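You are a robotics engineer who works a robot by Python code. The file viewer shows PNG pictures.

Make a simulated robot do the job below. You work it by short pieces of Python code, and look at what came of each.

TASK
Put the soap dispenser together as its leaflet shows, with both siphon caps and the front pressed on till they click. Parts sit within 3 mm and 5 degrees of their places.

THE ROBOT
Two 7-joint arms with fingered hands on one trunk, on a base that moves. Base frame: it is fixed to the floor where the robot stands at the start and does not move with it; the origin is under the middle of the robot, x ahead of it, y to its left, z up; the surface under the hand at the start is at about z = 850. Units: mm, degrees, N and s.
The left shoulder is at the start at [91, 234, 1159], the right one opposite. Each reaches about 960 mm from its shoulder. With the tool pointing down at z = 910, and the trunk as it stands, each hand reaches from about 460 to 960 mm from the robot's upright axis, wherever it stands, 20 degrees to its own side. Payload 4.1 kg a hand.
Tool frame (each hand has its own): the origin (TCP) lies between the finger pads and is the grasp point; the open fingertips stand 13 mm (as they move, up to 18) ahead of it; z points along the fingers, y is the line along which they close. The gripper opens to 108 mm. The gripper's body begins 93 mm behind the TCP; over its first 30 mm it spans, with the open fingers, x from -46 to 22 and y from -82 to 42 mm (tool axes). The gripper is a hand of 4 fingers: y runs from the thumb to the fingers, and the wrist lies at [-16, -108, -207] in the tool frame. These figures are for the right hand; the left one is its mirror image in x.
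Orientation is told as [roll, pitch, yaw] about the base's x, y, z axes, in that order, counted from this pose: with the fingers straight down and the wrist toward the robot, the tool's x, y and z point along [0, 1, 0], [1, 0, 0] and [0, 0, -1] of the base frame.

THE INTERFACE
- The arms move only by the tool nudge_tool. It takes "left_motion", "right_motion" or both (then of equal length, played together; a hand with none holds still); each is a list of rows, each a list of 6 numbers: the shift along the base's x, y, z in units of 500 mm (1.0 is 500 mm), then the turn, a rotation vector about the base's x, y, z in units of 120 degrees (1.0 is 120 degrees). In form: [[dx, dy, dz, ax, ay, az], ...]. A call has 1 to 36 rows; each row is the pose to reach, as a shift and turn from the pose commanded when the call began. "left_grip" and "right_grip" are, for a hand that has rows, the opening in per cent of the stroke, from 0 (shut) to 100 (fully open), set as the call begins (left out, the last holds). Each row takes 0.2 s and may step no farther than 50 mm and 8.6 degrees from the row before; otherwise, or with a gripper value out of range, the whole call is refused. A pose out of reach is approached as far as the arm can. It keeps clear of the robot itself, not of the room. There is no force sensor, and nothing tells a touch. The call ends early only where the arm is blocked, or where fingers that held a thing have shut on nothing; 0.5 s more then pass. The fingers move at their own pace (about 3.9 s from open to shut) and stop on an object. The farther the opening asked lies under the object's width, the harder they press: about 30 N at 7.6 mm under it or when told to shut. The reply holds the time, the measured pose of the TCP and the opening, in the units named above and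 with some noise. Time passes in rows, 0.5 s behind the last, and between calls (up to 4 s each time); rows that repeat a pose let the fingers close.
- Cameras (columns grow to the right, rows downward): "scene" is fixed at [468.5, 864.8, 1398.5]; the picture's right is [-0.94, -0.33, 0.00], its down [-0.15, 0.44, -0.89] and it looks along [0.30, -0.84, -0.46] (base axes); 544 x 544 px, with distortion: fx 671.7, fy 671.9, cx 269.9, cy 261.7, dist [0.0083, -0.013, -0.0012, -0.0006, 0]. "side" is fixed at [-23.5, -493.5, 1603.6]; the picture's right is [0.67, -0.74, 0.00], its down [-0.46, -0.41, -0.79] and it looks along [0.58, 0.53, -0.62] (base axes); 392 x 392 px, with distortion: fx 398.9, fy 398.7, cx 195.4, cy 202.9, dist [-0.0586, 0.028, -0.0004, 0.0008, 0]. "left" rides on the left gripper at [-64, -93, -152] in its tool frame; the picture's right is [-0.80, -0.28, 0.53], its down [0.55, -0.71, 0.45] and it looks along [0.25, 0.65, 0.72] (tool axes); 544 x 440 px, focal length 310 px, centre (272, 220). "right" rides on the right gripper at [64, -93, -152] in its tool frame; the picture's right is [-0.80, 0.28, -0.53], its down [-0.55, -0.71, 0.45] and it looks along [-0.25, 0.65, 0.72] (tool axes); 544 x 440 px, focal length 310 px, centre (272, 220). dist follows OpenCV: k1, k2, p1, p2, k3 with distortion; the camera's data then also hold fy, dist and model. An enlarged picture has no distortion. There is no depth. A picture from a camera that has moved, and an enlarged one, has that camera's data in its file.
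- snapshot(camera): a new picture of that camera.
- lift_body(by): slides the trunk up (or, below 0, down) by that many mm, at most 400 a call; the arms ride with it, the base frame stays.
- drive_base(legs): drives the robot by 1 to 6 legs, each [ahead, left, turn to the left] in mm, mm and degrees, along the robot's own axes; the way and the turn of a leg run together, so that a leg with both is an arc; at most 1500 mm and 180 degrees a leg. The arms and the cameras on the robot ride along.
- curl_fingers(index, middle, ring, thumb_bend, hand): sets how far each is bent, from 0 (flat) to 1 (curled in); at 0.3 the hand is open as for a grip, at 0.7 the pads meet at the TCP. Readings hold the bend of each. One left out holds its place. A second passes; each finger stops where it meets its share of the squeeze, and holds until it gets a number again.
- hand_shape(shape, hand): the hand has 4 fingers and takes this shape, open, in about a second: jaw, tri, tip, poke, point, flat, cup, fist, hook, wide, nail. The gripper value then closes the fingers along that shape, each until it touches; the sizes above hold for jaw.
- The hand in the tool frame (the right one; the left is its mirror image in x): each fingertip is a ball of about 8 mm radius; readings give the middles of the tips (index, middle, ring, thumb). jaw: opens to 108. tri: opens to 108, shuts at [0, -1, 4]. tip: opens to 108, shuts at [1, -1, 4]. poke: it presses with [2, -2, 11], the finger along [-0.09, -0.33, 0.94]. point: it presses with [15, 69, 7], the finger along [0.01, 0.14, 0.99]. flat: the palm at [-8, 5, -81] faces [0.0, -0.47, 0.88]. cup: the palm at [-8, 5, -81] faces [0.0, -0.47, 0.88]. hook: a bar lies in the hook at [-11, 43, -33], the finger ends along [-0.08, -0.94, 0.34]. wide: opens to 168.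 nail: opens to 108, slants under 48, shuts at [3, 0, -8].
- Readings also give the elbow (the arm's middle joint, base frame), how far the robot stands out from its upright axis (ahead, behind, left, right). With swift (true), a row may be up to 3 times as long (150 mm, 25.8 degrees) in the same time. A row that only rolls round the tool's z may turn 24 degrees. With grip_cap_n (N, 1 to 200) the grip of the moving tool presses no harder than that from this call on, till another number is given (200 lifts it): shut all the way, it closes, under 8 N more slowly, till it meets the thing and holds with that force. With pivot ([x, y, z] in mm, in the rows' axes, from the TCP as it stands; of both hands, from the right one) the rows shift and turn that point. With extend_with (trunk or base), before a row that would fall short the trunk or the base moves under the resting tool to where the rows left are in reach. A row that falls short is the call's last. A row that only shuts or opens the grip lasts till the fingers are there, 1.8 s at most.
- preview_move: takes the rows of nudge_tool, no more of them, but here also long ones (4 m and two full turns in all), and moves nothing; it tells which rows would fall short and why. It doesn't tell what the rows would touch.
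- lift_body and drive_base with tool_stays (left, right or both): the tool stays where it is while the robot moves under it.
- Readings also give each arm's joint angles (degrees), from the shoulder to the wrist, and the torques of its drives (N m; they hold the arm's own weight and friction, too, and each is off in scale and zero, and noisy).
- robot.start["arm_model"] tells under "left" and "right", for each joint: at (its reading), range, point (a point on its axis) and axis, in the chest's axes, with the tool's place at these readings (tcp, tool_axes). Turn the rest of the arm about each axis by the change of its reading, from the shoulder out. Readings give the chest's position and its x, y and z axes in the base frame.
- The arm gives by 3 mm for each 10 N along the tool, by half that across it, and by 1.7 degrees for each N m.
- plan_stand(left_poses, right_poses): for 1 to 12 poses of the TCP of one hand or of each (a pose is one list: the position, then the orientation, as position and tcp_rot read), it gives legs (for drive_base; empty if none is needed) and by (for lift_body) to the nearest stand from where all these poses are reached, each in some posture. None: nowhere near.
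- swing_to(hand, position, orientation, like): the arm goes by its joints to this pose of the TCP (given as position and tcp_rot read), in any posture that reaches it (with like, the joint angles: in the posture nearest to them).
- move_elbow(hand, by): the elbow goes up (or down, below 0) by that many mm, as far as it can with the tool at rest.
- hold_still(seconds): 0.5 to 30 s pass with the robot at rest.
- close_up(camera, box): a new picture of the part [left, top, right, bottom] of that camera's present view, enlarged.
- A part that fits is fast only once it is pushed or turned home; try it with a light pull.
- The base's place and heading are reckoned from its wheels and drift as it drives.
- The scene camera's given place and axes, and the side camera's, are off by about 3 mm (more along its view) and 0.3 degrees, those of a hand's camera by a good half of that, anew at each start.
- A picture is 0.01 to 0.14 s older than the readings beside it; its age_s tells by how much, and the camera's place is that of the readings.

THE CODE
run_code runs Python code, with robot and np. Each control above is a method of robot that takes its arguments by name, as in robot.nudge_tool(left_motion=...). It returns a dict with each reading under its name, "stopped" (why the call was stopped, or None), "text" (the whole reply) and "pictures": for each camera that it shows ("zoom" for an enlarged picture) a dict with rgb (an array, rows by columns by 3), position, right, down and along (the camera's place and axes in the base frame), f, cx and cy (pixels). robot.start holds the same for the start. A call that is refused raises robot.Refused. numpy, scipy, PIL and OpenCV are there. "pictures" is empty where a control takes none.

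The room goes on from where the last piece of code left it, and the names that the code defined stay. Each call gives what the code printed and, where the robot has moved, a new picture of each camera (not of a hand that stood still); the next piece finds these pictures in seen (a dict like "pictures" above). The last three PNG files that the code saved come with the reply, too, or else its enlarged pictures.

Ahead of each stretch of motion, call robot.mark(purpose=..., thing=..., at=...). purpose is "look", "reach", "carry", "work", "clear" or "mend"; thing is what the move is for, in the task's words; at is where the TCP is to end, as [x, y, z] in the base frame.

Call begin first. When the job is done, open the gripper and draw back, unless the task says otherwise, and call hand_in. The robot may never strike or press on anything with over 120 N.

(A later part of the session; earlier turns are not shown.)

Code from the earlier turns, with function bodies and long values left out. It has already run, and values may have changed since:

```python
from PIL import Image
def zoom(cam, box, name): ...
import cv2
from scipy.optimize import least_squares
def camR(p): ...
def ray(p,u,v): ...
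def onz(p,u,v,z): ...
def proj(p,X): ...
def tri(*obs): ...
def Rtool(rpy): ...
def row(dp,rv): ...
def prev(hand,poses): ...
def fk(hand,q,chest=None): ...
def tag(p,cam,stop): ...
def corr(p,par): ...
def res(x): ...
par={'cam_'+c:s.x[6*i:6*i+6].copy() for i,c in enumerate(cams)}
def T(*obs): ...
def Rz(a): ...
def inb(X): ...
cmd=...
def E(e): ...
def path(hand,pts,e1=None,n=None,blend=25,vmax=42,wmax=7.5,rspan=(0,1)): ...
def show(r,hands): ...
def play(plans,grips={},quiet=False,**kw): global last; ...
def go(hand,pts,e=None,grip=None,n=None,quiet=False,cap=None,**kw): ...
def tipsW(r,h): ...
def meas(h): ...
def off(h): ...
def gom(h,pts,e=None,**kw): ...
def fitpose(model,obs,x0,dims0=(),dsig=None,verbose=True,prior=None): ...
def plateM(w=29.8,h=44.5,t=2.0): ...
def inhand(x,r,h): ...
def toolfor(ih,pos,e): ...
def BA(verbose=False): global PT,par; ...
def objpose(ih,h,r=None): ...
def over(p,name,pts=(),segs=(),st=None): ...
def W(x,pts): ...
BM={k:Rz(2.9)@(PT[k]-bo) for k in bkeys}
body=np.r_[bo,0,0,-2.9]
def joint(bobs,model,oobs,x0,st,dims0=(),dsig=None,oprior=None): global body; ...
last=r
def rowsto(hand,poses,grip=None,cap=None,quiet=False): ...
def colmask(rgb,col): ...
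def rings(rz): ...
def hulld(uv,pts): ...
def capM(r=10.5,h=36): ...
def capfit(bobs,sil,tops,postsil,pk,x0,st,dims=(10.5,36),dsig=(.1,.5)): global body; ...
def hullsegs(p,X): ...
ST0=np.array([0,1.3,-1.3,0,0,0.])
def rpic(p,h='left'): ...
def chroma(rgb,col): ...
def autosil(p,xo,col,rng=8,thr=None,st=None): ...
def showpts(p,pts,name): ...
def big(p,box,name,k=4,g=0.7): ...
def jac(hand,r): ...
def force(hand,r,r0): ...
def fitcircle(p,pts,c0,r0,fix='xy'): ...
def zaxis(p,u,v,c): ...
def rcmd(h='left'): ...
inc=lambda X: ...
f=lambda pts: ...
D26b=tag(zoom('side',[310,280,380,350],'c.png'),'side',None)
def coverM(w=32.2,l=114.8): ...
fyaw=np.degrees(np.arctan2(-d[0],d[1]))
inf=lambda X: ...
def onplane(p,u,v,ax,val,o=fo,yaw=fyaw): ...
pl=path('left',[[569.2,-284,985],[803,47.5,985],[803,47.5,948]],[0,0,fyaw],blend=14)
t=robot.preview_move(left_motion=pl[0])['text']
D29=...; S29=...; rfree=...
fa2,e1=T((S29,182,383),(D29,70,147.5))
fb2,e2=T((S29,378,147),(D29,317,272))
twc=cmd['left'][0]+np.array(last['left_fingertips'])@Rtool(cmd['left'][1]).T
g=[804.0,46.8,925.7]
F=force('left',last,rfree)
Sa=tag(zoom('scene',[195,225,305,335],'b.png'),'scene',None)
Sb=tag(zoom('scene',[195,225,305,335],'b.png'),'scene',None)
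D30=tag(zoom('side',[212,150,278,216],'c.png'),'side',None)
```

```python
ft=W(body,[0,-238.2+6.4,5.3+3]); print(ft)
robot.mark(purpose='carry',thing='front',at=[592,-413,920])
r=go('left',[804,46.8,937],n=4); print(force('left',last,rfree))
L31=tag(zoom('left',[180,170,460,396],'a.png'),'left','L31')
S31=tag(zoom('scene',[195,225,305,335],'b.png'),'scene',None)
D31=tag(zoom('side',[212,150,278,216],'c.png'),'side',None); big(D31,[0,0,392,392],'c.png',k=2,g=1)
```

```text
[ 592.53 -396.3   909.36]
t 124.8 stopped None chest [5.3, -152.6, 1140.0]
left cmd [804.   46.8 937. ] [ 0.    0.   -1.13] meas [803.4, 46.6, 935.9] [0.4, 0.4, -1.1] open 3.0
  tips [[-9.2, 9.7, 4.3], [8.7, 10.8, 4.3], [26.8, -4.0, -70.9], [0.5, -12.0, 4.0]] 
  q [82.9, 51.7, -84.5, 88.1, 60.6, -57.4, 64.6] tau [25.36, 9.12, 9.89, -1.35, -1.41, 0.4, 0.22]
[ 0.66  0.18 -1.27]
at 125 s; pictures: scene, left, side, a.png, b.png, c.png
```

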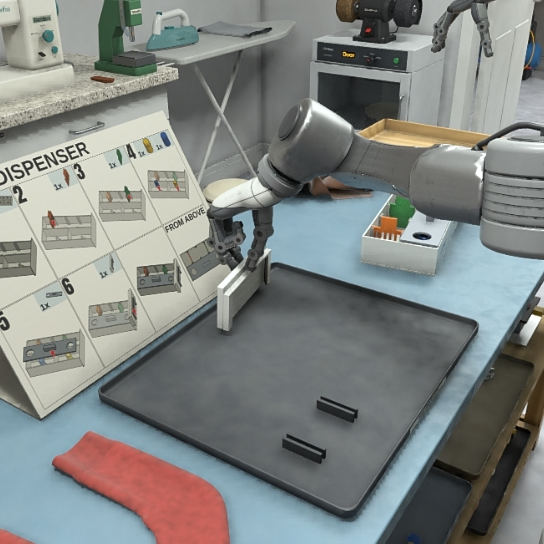

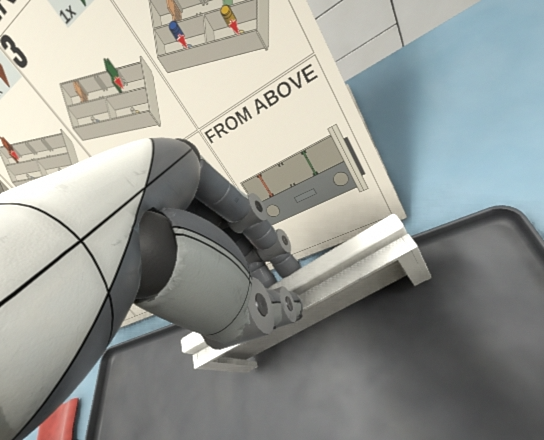

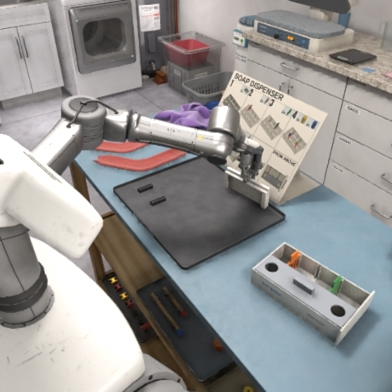

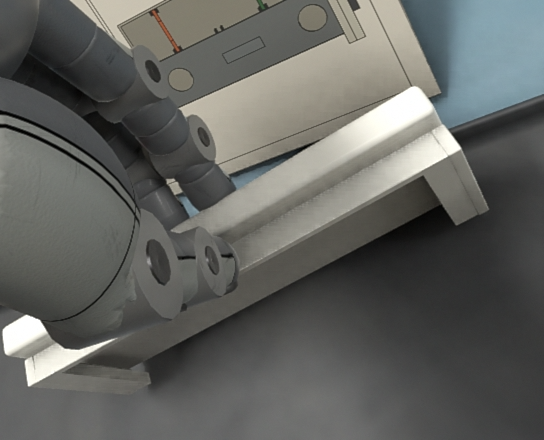

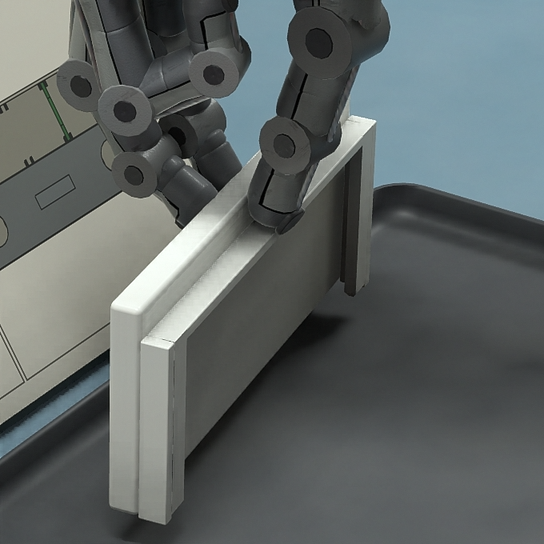

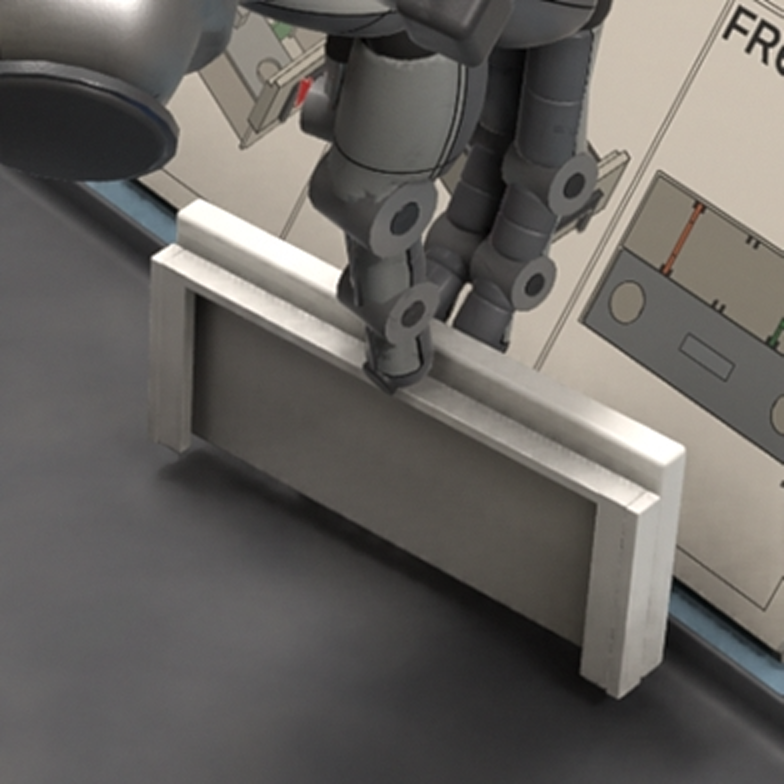

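```python
def frontM(l=78.5,h=59.7,d=8.7,li=66.5):
    M={}
    for k,s in (('a',1),('b',-1)):
        M[k]=[0,s*l,0]; M[k+'_back']=[d,s*l,0]; M[k+'_foot']=[0,s*l,-h]; M[k+'_fb']=[d,s*l,-h]; M[k+'_lip']=[0,s*li,-h]
    return M
par['st_L31']=ST0
o31=[('a',S31,168,350),('a_back',S31,141,343),('b',S31,377,121),('a_foot',S31,165,525),('a_fb',S31,138,517),('b_lip',S31,354,296),
('a',D31,75.5,128.5),('b',D31,320,257.5),('b_back',D31,329.5,249),('b_foot',D31,309.5,350),('a_lip',D31,90.5,227)]
x=fitpose(frontM,o31,[790,49,925,0,0,-3],[78.5,59.7,8.7,66.5],np.array([.4,.5,.3,.5])); FD=x[6:].copy()
ihf=inhand(x,rcmd(),'left'); tp,te=toolfor(ihf,ft+[0,0,67],[0,0,body[5]-90]); print(tp,te)
pl=path('left',[[802,46.8,1012],[tp[0],tp[1],1012],tp],te,blend=14,rspan=(0.16,0.9),vmax=32,wmax=6.5); print(len(pl[0]))
t=robot.preview_move(left_motion=pl[0]+[pl[0][-1][:2]+[pl[0][-1][2]-dz]+pl[0][-1][3:] for dz in (0.06,0.12,0.18)])['text']; print(t)
tp2,te2=tp+[0,-5,-80],te+[0,3,-6]
print(robot.preview_move(left_motion=pl[0]+[[float(v) for v in row(tp2-cmd['left'][0],(E(te2)*E(cmd['left'][1]).inv()).as_rotvec(degrees=True))]])['text'])
```

```text
fit [791.26  49.49 923.58   0.52  -3.05  -2.35  78.63  59.23   8.57  66.72] rms 0.52
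[ 589.64 -409.69  989.09] [ -0.45   3.06 -92.41]
26
every row is in reach
left fingertips at the last pose, as now bent (base frame): [[580.0, -419.0, 894.0], [598.0, -420.0, 894.0], [617.0, -411.0, 969.0], [590.0, -398.0, 895.0]]
every row is in reach
left fingertips at the last pose, as now bent (base frame): [[579.0, -423.0, 903.0], [597.0, -426.0, 903.0], [616.0, -422.0, 979.0], [591.0, -403.0, 906.0]]
at 125 s; pictures: scene, side
```

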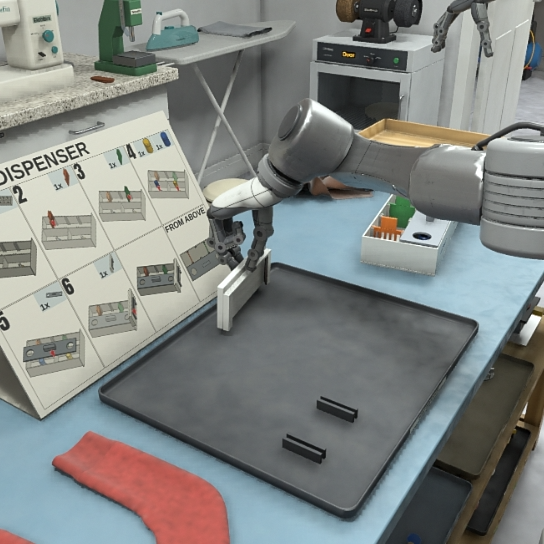

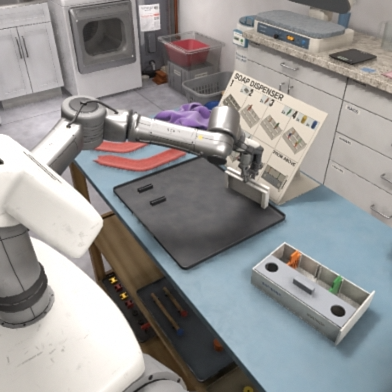

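```python
r=play({'left':pl}); rfree=last
L32a=tag(zoom('left',[350,195,470,292],'a.png'),'left','L32')
L32b=tag(zoom('left',[175,315,295,412],'b.png'),'left','L32')
S32=tag(zoom('scene',[380,135,490,245],'c.png'),'scene',None)
D32=tag(zoom('side',[310,255,392,355],'d.png'),'side',None)
Image.fromarray(np.hstack([L32a['rgb'],L32b['rgb']])).save('a.png'); big(S32,[0,0,544,544],'c.png',k=2,g=1); big(D32,[0,0,392,392],'d.png',k=2,g=1)
```

```text
t 130.5 stopped None chest [3.6, -155.3, 1140.7]
left cmd [ 589.64 -409.69  989.09] [ -0.45   3.06 -92.41] meas [589.7, -410.9, 987.5] [-0.1, 3.2, -92.4] open 2.9
  tips [[-10.5, 9.4, 3.9], [8.7, 10.8, 4.3], [26.8, -4.0, -70.9], [0.5, -12.0, 4.0]] 
  q [96.2, 12.0, -70.8, 75.1, 100.6, -59.0, -12.0] tau [23.07, 10.07, 9.62, -0.84, -0.92, 0.84, 0.17]
at 130 s; pictures: scene, left, side, a.png, c.png, d.png
```

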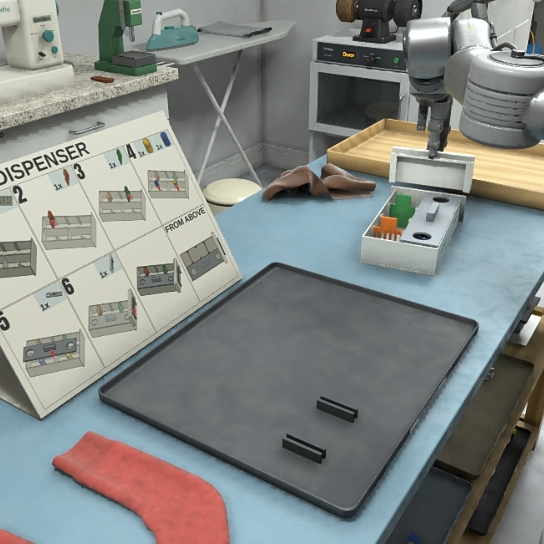

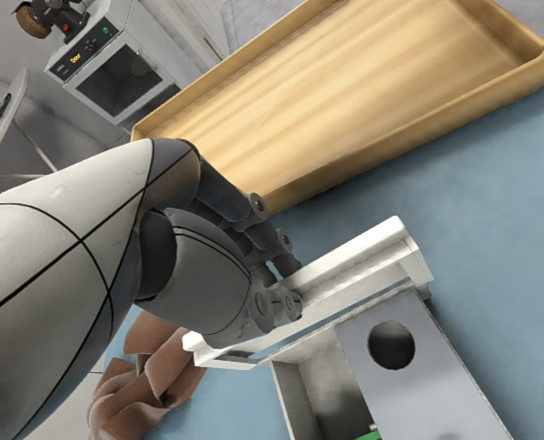

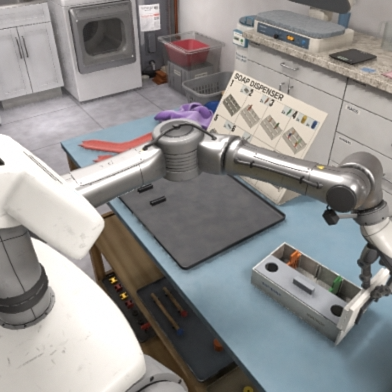

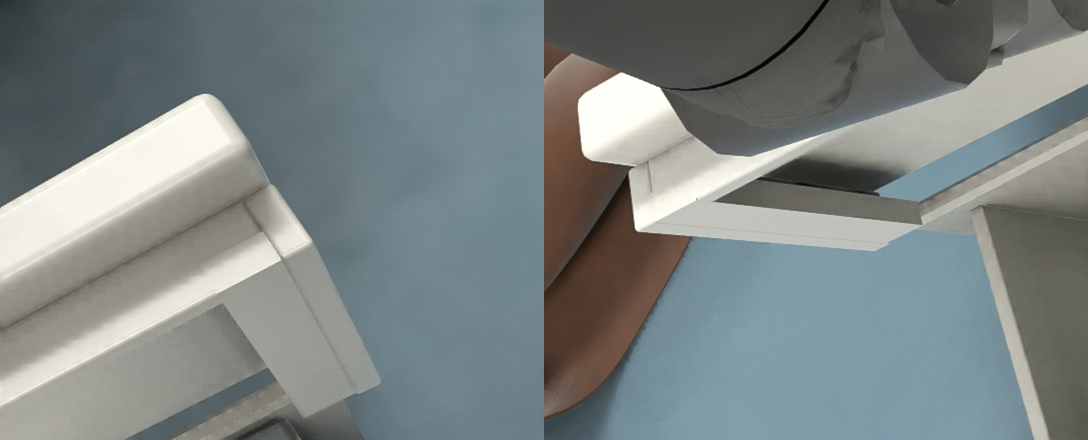

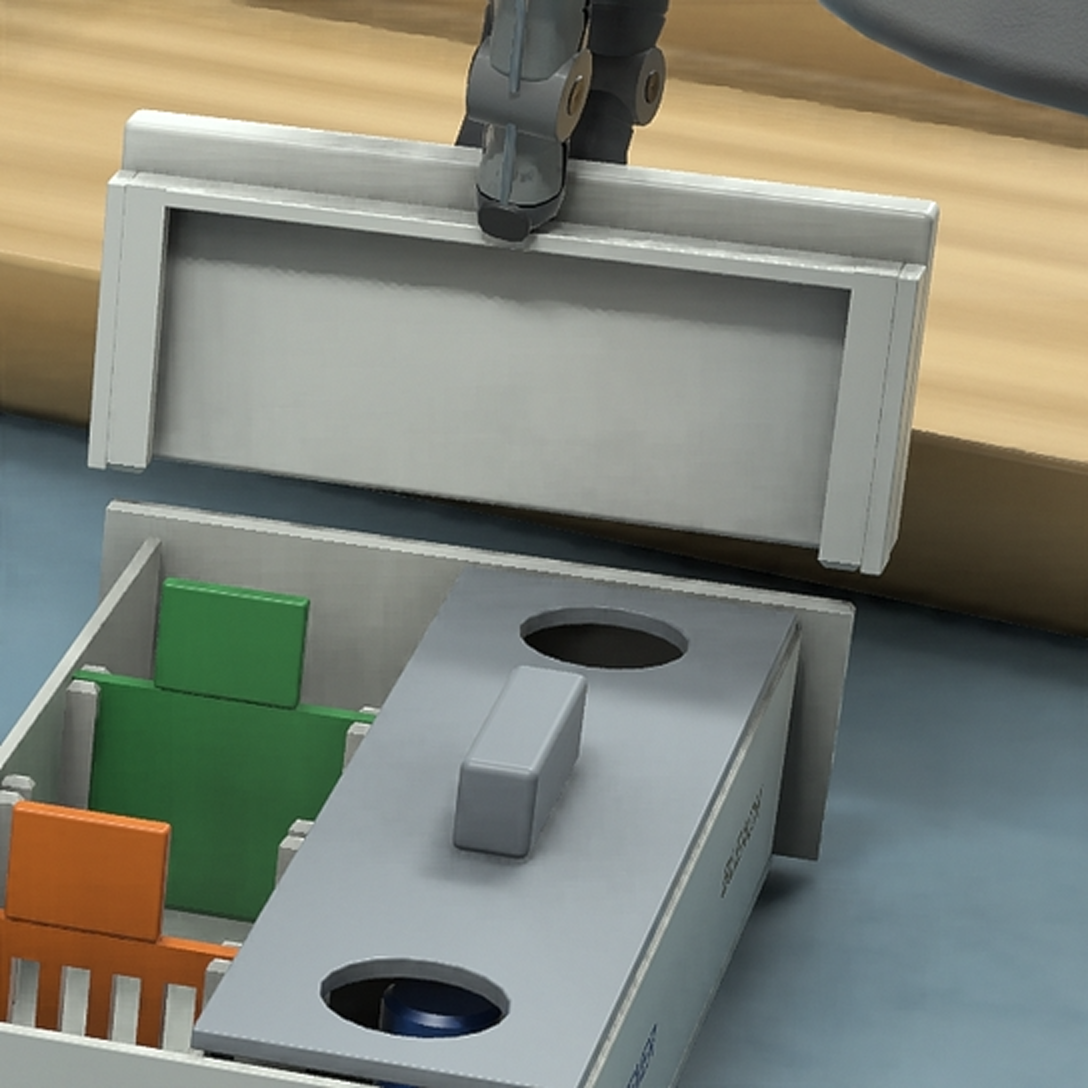

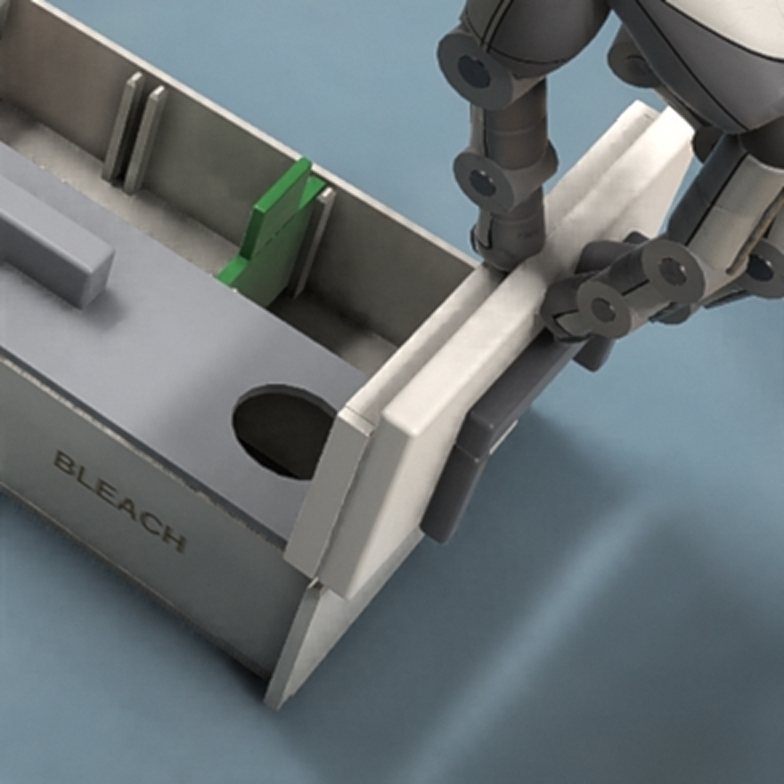

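```python
BM['fl_far_in']=np.array([73.6,-236.3,5.2]); BM['fl_near_in']=np.array([-73.4,-236.3,5.2]); BM['wall_far']=np.array([65,-236.3,0])
BM['fl_near_bot']=onplane(D26b,(1075-784)/2,738/2,0,-73.4,body[:3],body[5]); print(BM['fl_near_bot'])
D32r=tag(zoom('side',[245,235,311,301],'c.png'),'side',None); big(D32r,[0,0,392,392],'c.png',k=2,g=1)
L32c=tag(zoom('left',[325,255,445,352],'a.png'),'left','L32'); big(L32c,[0,0,544,440],'a.png',k=2,g=1)
bfix=[('flange_far',S32,55.5,250),('flange_near',S32,428,301),('fl_far_in',S32,53.5,254),('fl_near_in',S32,426.5,306.5),('wall_far',S32,73,270),
('fl_near_bot',D32,138.5,356),('f3a',D32,67.5,39.5),('f3b',D32,78.5,46.5)]
o32=[('a',S32,54,91),('b',S32,460,139.5),('b_back',S32,462.5,132.5),('a_foot',S32,44,233),('b_foot',S32,440,287.5),('a_lip',S32,73,233.5),('b_lip',S32,409,280),
('b',D32,169,207),('b_back',D32,182,215.5),('b_foot',D32,142,279),('b_fb',D32,155,288),('a',D32,319,50),
('b',L32a,313,244),('b_back',L32a,273,184),('b_foot',L32a,381,383),('b_lip',L32a,304,418),('a',L32b,91,232),('a_back',L32b,84,171),('a_foot',L32b,334,251),('a_lip',L32b,379,225)]
o32=[o for o in o32 if 'lip' not in o[0]]
x=joint(bfix+[('wall_far',L32b,426,209)],frontM,o32,np.r_[ft+[0,0,67],0,0,-93.6],'L32',FD,np.array([.2,.4,.2,.3]))
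def rel(x):
    for k,s in (('far',1),('near',-1)): print(k,Rz(-body[5])@(W(x,[6.3,s*73.5,-59.5])-body[:3])-[s*73.5,-238.2,5.3])
    print('rot',(E(x[3:6])*E([0,0,body[5]-90]).inv()).as_rotvec(degrees=True))
rel(x)
x2=fitpose(lambda:frontM(*x[6:]),[o for o in o32 if o[1]['cam']!='left'],x[:6]); rel(x2)
```

```text
[ -73.4  -241.42  -47.89]
body [ 604.13 -163.15  901.06    0.      0.     -2.78] stop [ 0.37  0.45  1.07 -0.4   0.08 -0.25] 
obj [ 593.39 -395.26  975.73   -0.63    0.55  -94.48   78.39   59.85    8.62   66.72] rms 16.38430534301717
    f3a side [79.19 49.41]
    f3b side [80.33 49.62]
    wall_far left [1.28 2.12]
    b side [-2.01 -0.29]
    b_foot side [-2.73 -1.04]
    a side [-4.34 -1.37]
    a_foot left [-3.64 -0.58]
far [-0.33 -2.03  9.  ]
near [-0.26  2.32 10.62]
rot [ 0.59  0.6  -1.7 ]
fit [ 593.67 -396.27  975.42   -0.73   -0.03  -95.13] rms 0.85
far [-0.24 -4.46  8.63]
near [-0.1   1.57 10.51]
rot [ 0.02  0.73 -2.35]
at 130 s; pictures: c.png, a.png
```

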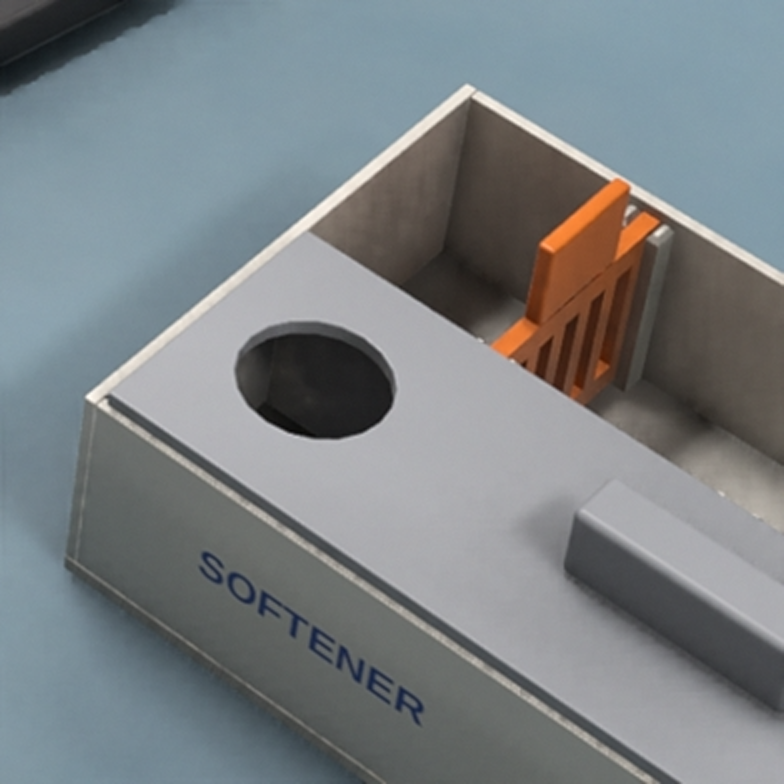

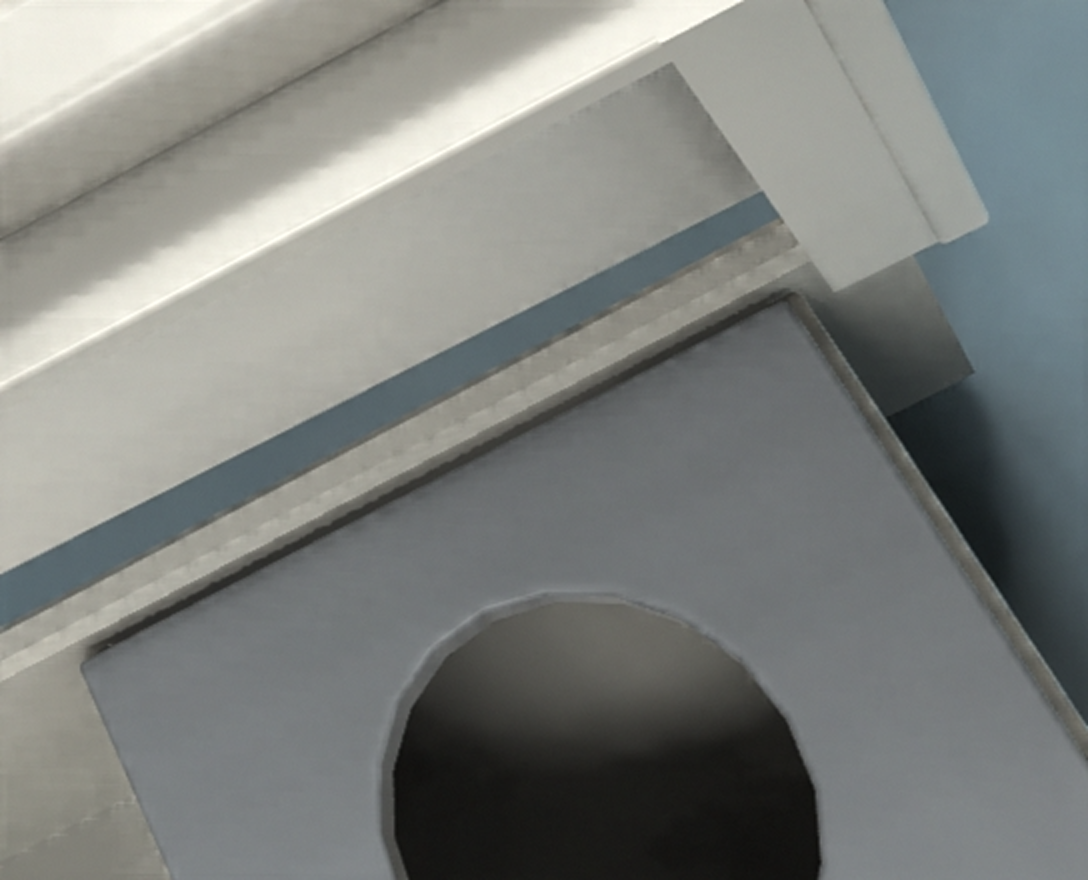

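```python
LN={'fo':([-70,-240.2,4.5],[70,-240.2,4.5]),'fi':([-70,-236.3,4.5],[70,-236.3,4.5]),'wf':([65,-236,0],[65,-150,0]),'wn':([-65,-236,0],[-65,-150,0]),'fe':([-73.4,-236.3,0],[-73.4,-236.3,-45])}
def joint2(bobs,lobs,model,oobs,x0,st,dims0,dsig,bprior=None):
    global body
    b0=body[[0,1,5]].copy()
    def res(x):
        pp=dict(par); pp['st_'+st]=x[3:9]; b=body.copy(); b[[0,1,5]]=x[:3]; pc={}
        for k,p,u,v in list(bobs)+list(oobs)+list(lobs):
            if id(p) not in pc: pc[id(p)]=corr(p,pp)
        out=[proj(pc[id(p)],W(b,BM[k]))[0]-[u,v] for k,p,u,v in bobs]
        M=model(*x[15:]); out+=[proj(pc[id(p)],W(x[9:15],M[k]))[0]-[u,v] for k,p,u,v in oobs]
        for k,p,u,v in lobs:
            A,B=proj(pc[id(p)],W(b,LN[k])); t=(B-A)/np.linalg.norm(B-A); w=np.array([u,v])-A; out.append([t[0]*w[1]-t[1]*w[0],0])
        out.append((x[3:9]-ST0*.6)/[1,1,1,.17,.17,.17]); out.append((x[15:]-dims0)/dsig)
        if bprior is not None: out.append((x[:3]-b0)/bprior)
        return np.concatenate(out)
    s=least_squares(res,np.r_[b0,np.zeros(6),x0,dims0],loss='soft_l1',f_scale=1.5)
    body[[0,1,5]]=s.x[:3]; par['st_'+st]=s.x[3:9].copy()
    print('body',body,'stop',s.x[3:9],'\nobj',s.x[9:],'rms',np.sqrt(np.mean(s.fun**2)))
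    for i,(k,p,u,v) in enumerate(list(bobs)+list(oobs)+list(lobs)):
        e=s.fun[2*i:2*i+2]
        if np.abs(e).max()>2: print('   ',k,p['cam'],e)
    return s.x[9:]
bfix=bfix[:6]+[('body_rear_far',D32r,233.5,42),('body_rear_near',D32r,42,199.5),('f3b',D32,163.5,97)]
l32=[('fo',L32c,0,314),('fo',L32c,390,109),('fi',L32c,0,340),('fi',L32c,403,131),('fo',L32b,544,108),('fo',L32b,377,203),('wf',L32b,487,440),('wn',L32c,544,364),('wn',L32c,445,209),('fe',L32c,457.5,129),('fe',L32c,487,185.5)]
x=joint2(bfix+[('wall_far',L32b,426,209)],l32,frontM,o32,x[:6],'L32',FD,np.array([.2,.4,.2,.3])); rel(x)
x2=fitpose(lambda:frontM(*x[6:]),[o for o in o32 if o[1]['cam']!='left'],x[:6]); rel(x2)
x3=fitpose(lambda:frontM(*x[6:]),[o for o in o32 if o[1]['cam']=='left'],x[:6]); rel(x3)
```

```text
body [ 607.13 -164.6   901.06    0.      0.     -3.45] stop [ 0.67  1.37  1.53  0.02  0.   -0.03] 
obj [ 593.55 -396.02  975.49   -0.69    0.26  -94.87   78.38   59.85    8.6    66.72] rms 1.2280108444528353
    fl_near_in scene [-1.41 -2.39]
    wall_far scene [ 1.67 -3.04]
    a side [-2.11  0.1 ]
    a_foot left [-3.17 -0.58]
    fo left [4.65 0.  ]
    wf left [4.09 0.  ]
far [-0.51 -1.44  8.72]
near [-0.45  2.19 10.49]
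rot [ 0.31  0.67 -1.42]
fit [ 593.67 -396.27  975.42   -0.73   -0.03  -95.12] rms 0.84
far [-0.46 -2.3   8.63]
near [-0.39  1.98 10.51]
rot [ 0.03  0.73 -1.67]
fit [ 593.51 -396.06  975.37   -0.6     0.28  -94.83] rms 1.11
    a_foot left [-3.46 -0.24]
far [-0.44 -1.41  8.72]
near [-0.39  2.12 10.25]
rot [ 0.32  0.57 -1.38]
at 130 s; pictures: none, as the robot has not moved
```

```python
FD=x[6:].copy()
ft=W(body,[0,-238.2+6.3,8.3]); xm=(2*x[:6]+x2[:6])/3
ihf=inhand(xm,rcmd(),'left'); tp,te=toolfor(ihf,ft+[0,0,59.3],[0,0,body[5]-90]); print(tp,te)
r=go('left',tp,te,n=4); rfree=last
L33a=tag(zoom('left',[335,235,455,332],'a.png'),'left','L33')
L33b=tag(zoom('left',[175,315,295,412],'b.png'),'left','L33')
S33=tag(zoom('scene',[380,135,490,245],'c.png'),'scene',None)
D33=tag(zoom('side',[310,255,392,355],'d.png'),'side',None)
Image.fromarray(cv2.resize(np.vstack([L33a['rgb'],L33b['rgb']]),None,fx=1.5,fy=1.5,interpolation=cv2.INTER_CUBIC)).save('a.png'); big(S33,[0,0,544,400],'c.png',k=2,g=1); big(D33,[0,0,392,392],'d.png',k=2,g=1)
```

```text
[ 589.4  -409.72  982.29] [  0.24   2.86 -90.87]
t 131.8 stopped None chest [3.6, -155.4, 1140.7]
left cmd [ 589.4  -409.72  982.29] [  0.24   2.86 -90.87] meas [590.1, -408.8, 981.5] [0.3, 2.9, -90.8] open 2.9
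  tips [[-10.5, 9.4, 3.9], [8.7, 10.8, 4.3], [26.8, -4.0, -70.9], [0.5, -12.0, 4.0]] 
  q [95.8, 12.7, -72.0, 77.1, 98.5, -57.3, -9.0] tau [23.15, 9.15, 9.76, -0.71, -0.82, 0.68, 0.11]
at 132 s; pictures: scene, left, side, a.png, c.png, d.png
```

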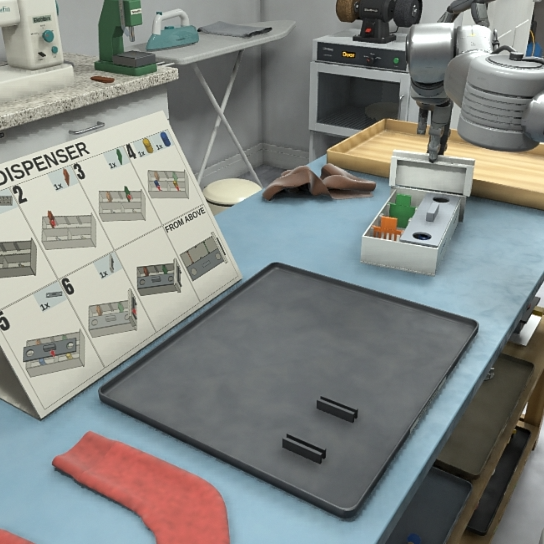

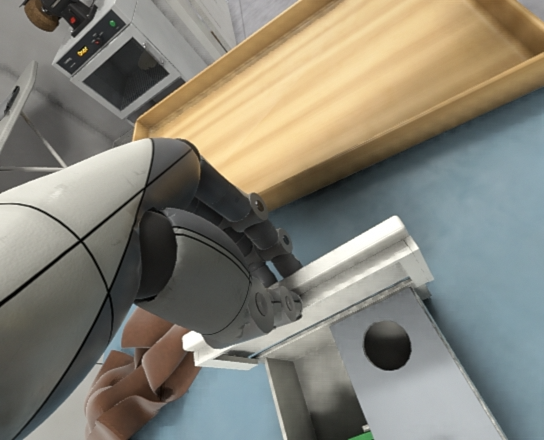

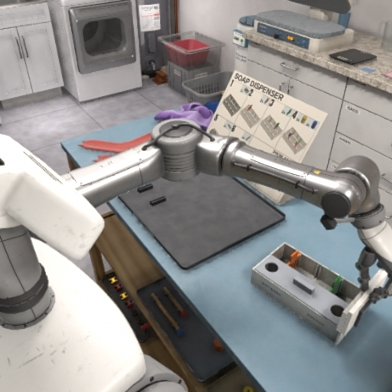

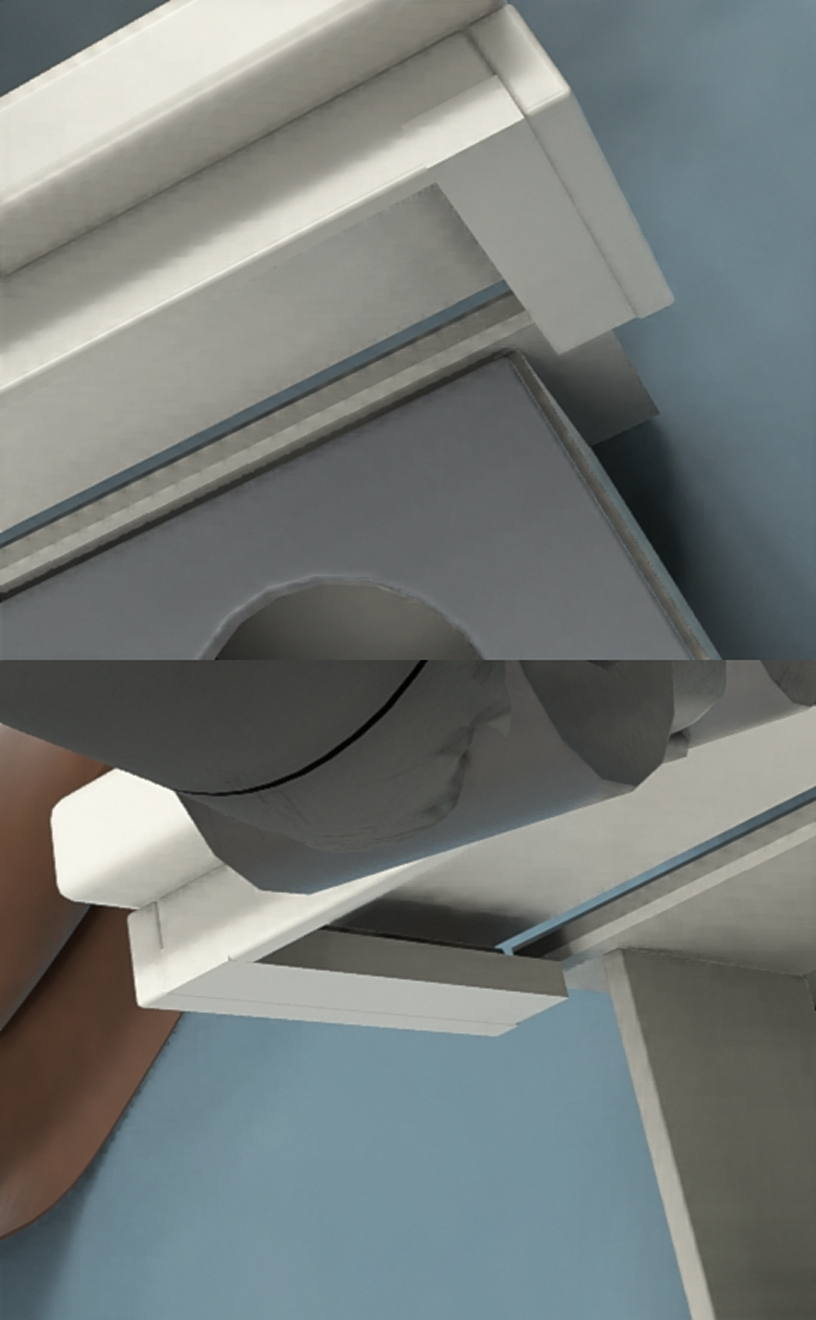

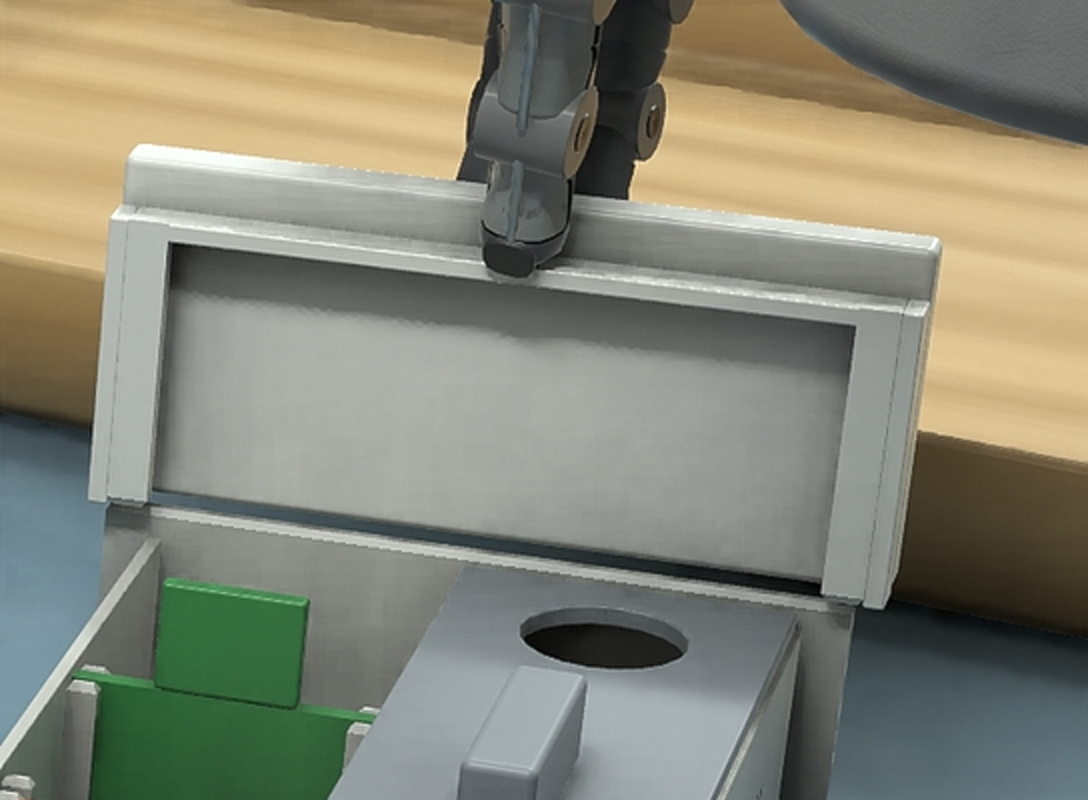

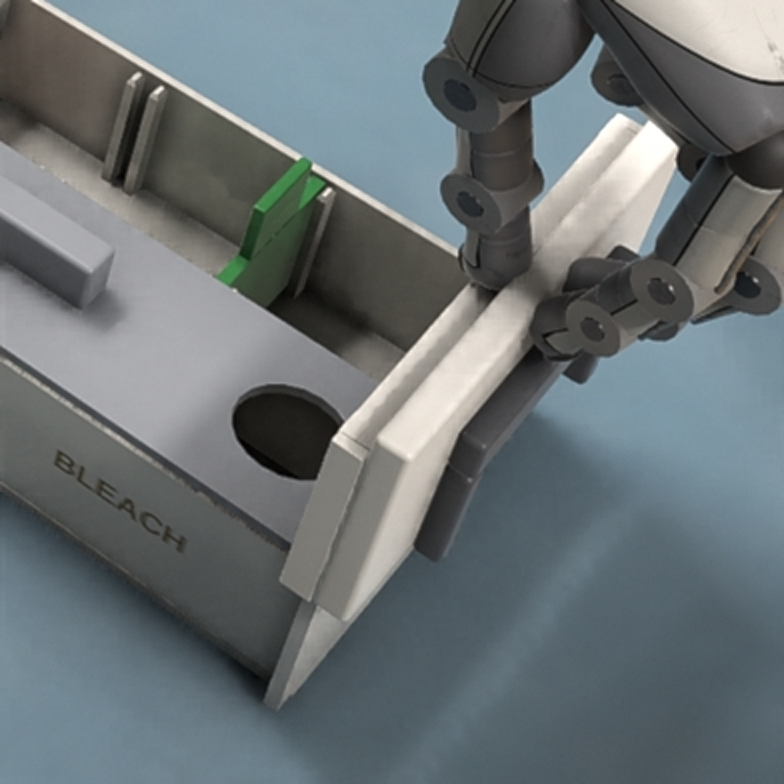

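```python
k=1.5
o33=[('a',S33,55.5,108),('b',S33,462.5,158),('b_back',S33,465,151),('a_foot',S33,44,249.5),('b_foot',S33,441.5,305),
('b',D33,166,219),('b_back',D33,179,227),('b_foot',D33,139,290.5),('b_fb',D33,152,299.5),('a',D33,309,56.5),
('b',L33a,571/k,93/k),('b_back',L33a,511/k,4/k),('b_foot',L33a,675/k,302/k),('a',L33b,138/k,(1007-660)/k),('a_back',L33b,127/k,(915-660)/k),('a_foot',L33b,498/k,(1037-660)/k)]
l33=[('fo',L33a,0,545/k),('fo',L33a,512/k,290/k),('fi',L33a,0,594/k),('fi',L33a,533/k,322/k),('fo',L33b,544,(798-660)/k),('fo',L33b,514/k,(948-660)/k),('wf',L33b,694/k,440),('wn',L33a,724/k,440),('fe',L33a,614/k,331/k),('fe',L33a,660/k,413/k)]
x=joint2(bfix+[('wall_far',L33b,603/k,(953-660)/k)],l33,frontM,o33,x[:6],'L33',FD,np.array([.2,.4,.2,.3])); rel(x)
x2=fitpose(lambda:frontM(*x[6:]),[o for o in o33 if o[1]['cam']!='left'],x[:6]); rel(x2)
```

```text
body [ 607.03 -164.48  901.06    0.      0.     -3.52] stop [-0.12  2.17  1.03  0.   -0.02  0.11] 
obj [ 591.96 -395.14  968.75   -0.2     0.15  -93.54   78.34   59.93    8.6    66.72] rms 1.1105499382914346
    fl_far_in scene [ 2.27 -1.84]
    fl_near_in scene [-0.45 -2.06]
    wall_far scene [ 2.61 -2.87]
    b_back side [1.02 2.49]
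    fi left [-4.84  0.  ]
    wn left [-2.93  0.  ]
far [-1.07  0.89  2.62]
near [-1.07  0.92  3.13]
rot [ 0.16  0.19 -0.02]
fit [ 591.83 -395.13  968.77   -0.18   -0.1   -93.72] rms 0.9
far [-1.2   0.4   2.69]
near [-1.2   0.9   3.16]
rot [-0.09  0.19 -0.19]
at 132 s; pictures: none, as the robot has not moved
```

```python
p0,e0=cmd['left']; zoffF=x[2]-p0[2]; p1=p0+[0.85,-0.8,0]; e1=e0+[-0.1,0,0.05]
r=rowsto('left',[(p1+[0,0,-z],e1) for z in [0.3,1,2,3.5,5,7,9.5,12,15]]); print(force('left',last,rfree))
L34=tag(zoom('left',[180,190,460,416],'a.png'),'left','L34')
S34=tag(zoom('scene',[380,135,490,245],'b.png'),'scene',None)
D34=tag(zoom('side',[310,275,385,350],'c.png'),'side',None); big(D34,[0,0,392,392],'c.png',k=2,g=1)
```

```text
t 133.9 stopped None chest [3.6, -155.4, 1140.7]
left cmd [ 590.25 -410.52  967.29] [  0.14   2.86 -90.82] meas [591.7, -410.7, 964.5] [0.3, 2.9, -90.8] open 2.9
  tips [[-10.5, 9.4, 3.9], [9.4, 9.7, 5.4], [26.8, -4.0, -70.9], [0.5, -12.0, 4.0]] 
  q [94.5, 12.0, -72.6, 76.7, 97.6, -56.6, -9.5] tau [23.62, 8.87, 9.66, 0.13, -0.92, 0.9, 0.16]
[-0.2   0.99 -0.05]
at 134 s; pictures: scene, left, side, a.png, b.png, c.png
```

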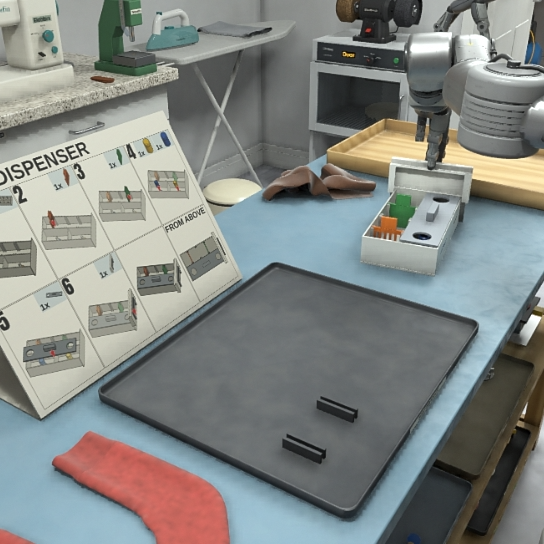

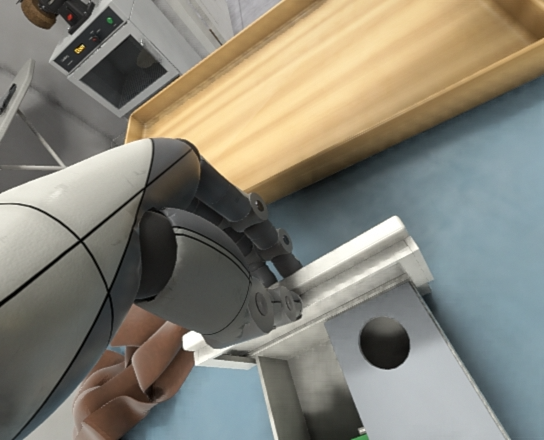

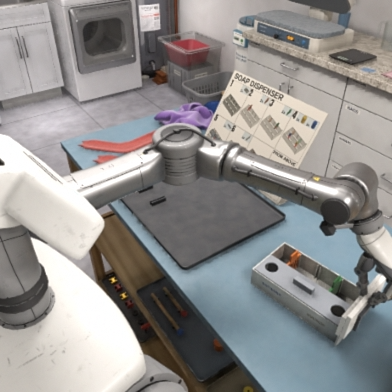

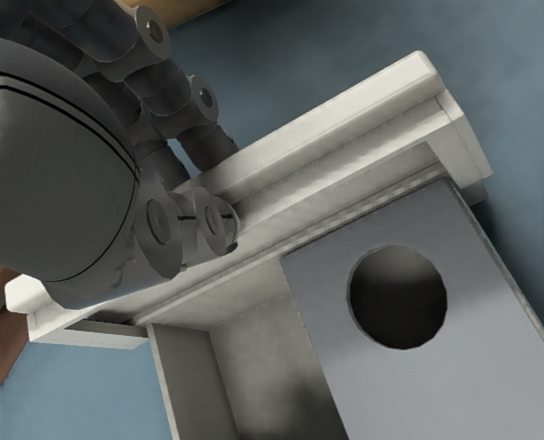

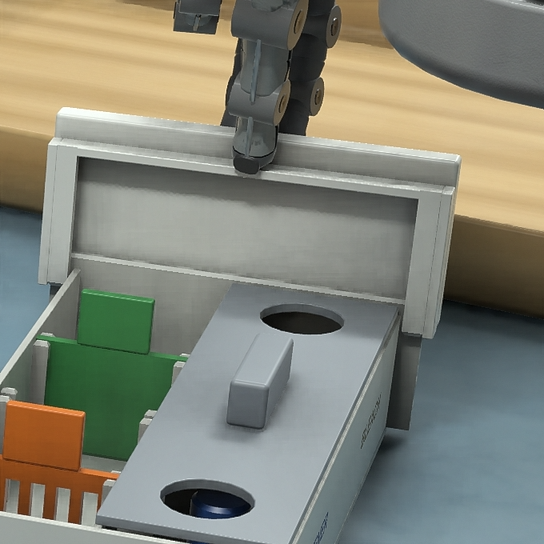

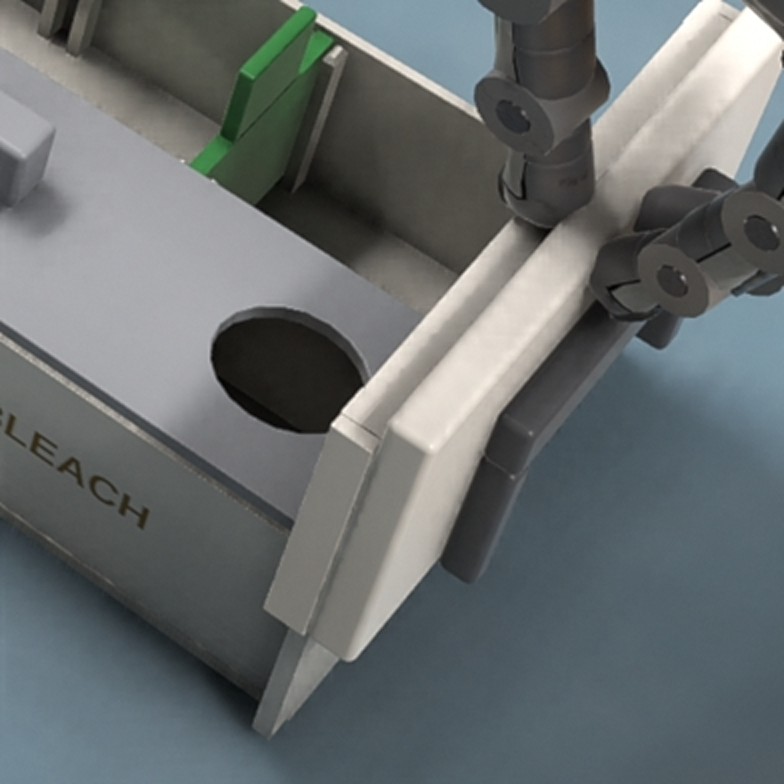

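```python
robot.mark(purpose='work',thing='front',at=[590,-410.5,923])
p0,e0=cmd['left']
r=rowsto('left',[([590.2,-410.5,z],e0) for z in [964,958,951,944,937,931,926,922,919,917]]); print(force('left',last,rfree))
L35=tag(zoom('left',[180,190,460,416],'a.png'),'left','L35')
S35=tag(zoom('scene',[378,155,478,255],'b.png'),'scene',None); big(S35,[0,0,544,440],'b.png',k=2,g=1)
D35=tag(zoom('side',[310,280,385,355],'c.png'),'side',None); big(D35,[0,0,392,392],'c.png',k=2,g=1)
```

```text
t 136.1 stopped None chest [3.8, -155.9, 1140.5]
left cmd [ 590.2 -410.5  917. ] [  0.14   2.86 -90.82] meas [591.0, -411.0, 922.2] [0.4, 2.9, -90.9] open 2.9
  tips [[-10.5, 9.4, 3.9], [8.7, 10.6, 4.1], [26.8, -4.0, -70.9], [0.5, -12.0, 4.0]] 
  q [91.7, 10.9, -75.6, 76.5, 95.2, -53.0, -9.7] tau [16.05, 4.79, 4.28, 0.12, -0.1, -0.44, 0.0]
[ 0.85  1.64 14.55]
at 136 s; pictures: scene, left, side, a.png, b.png, c.png
```

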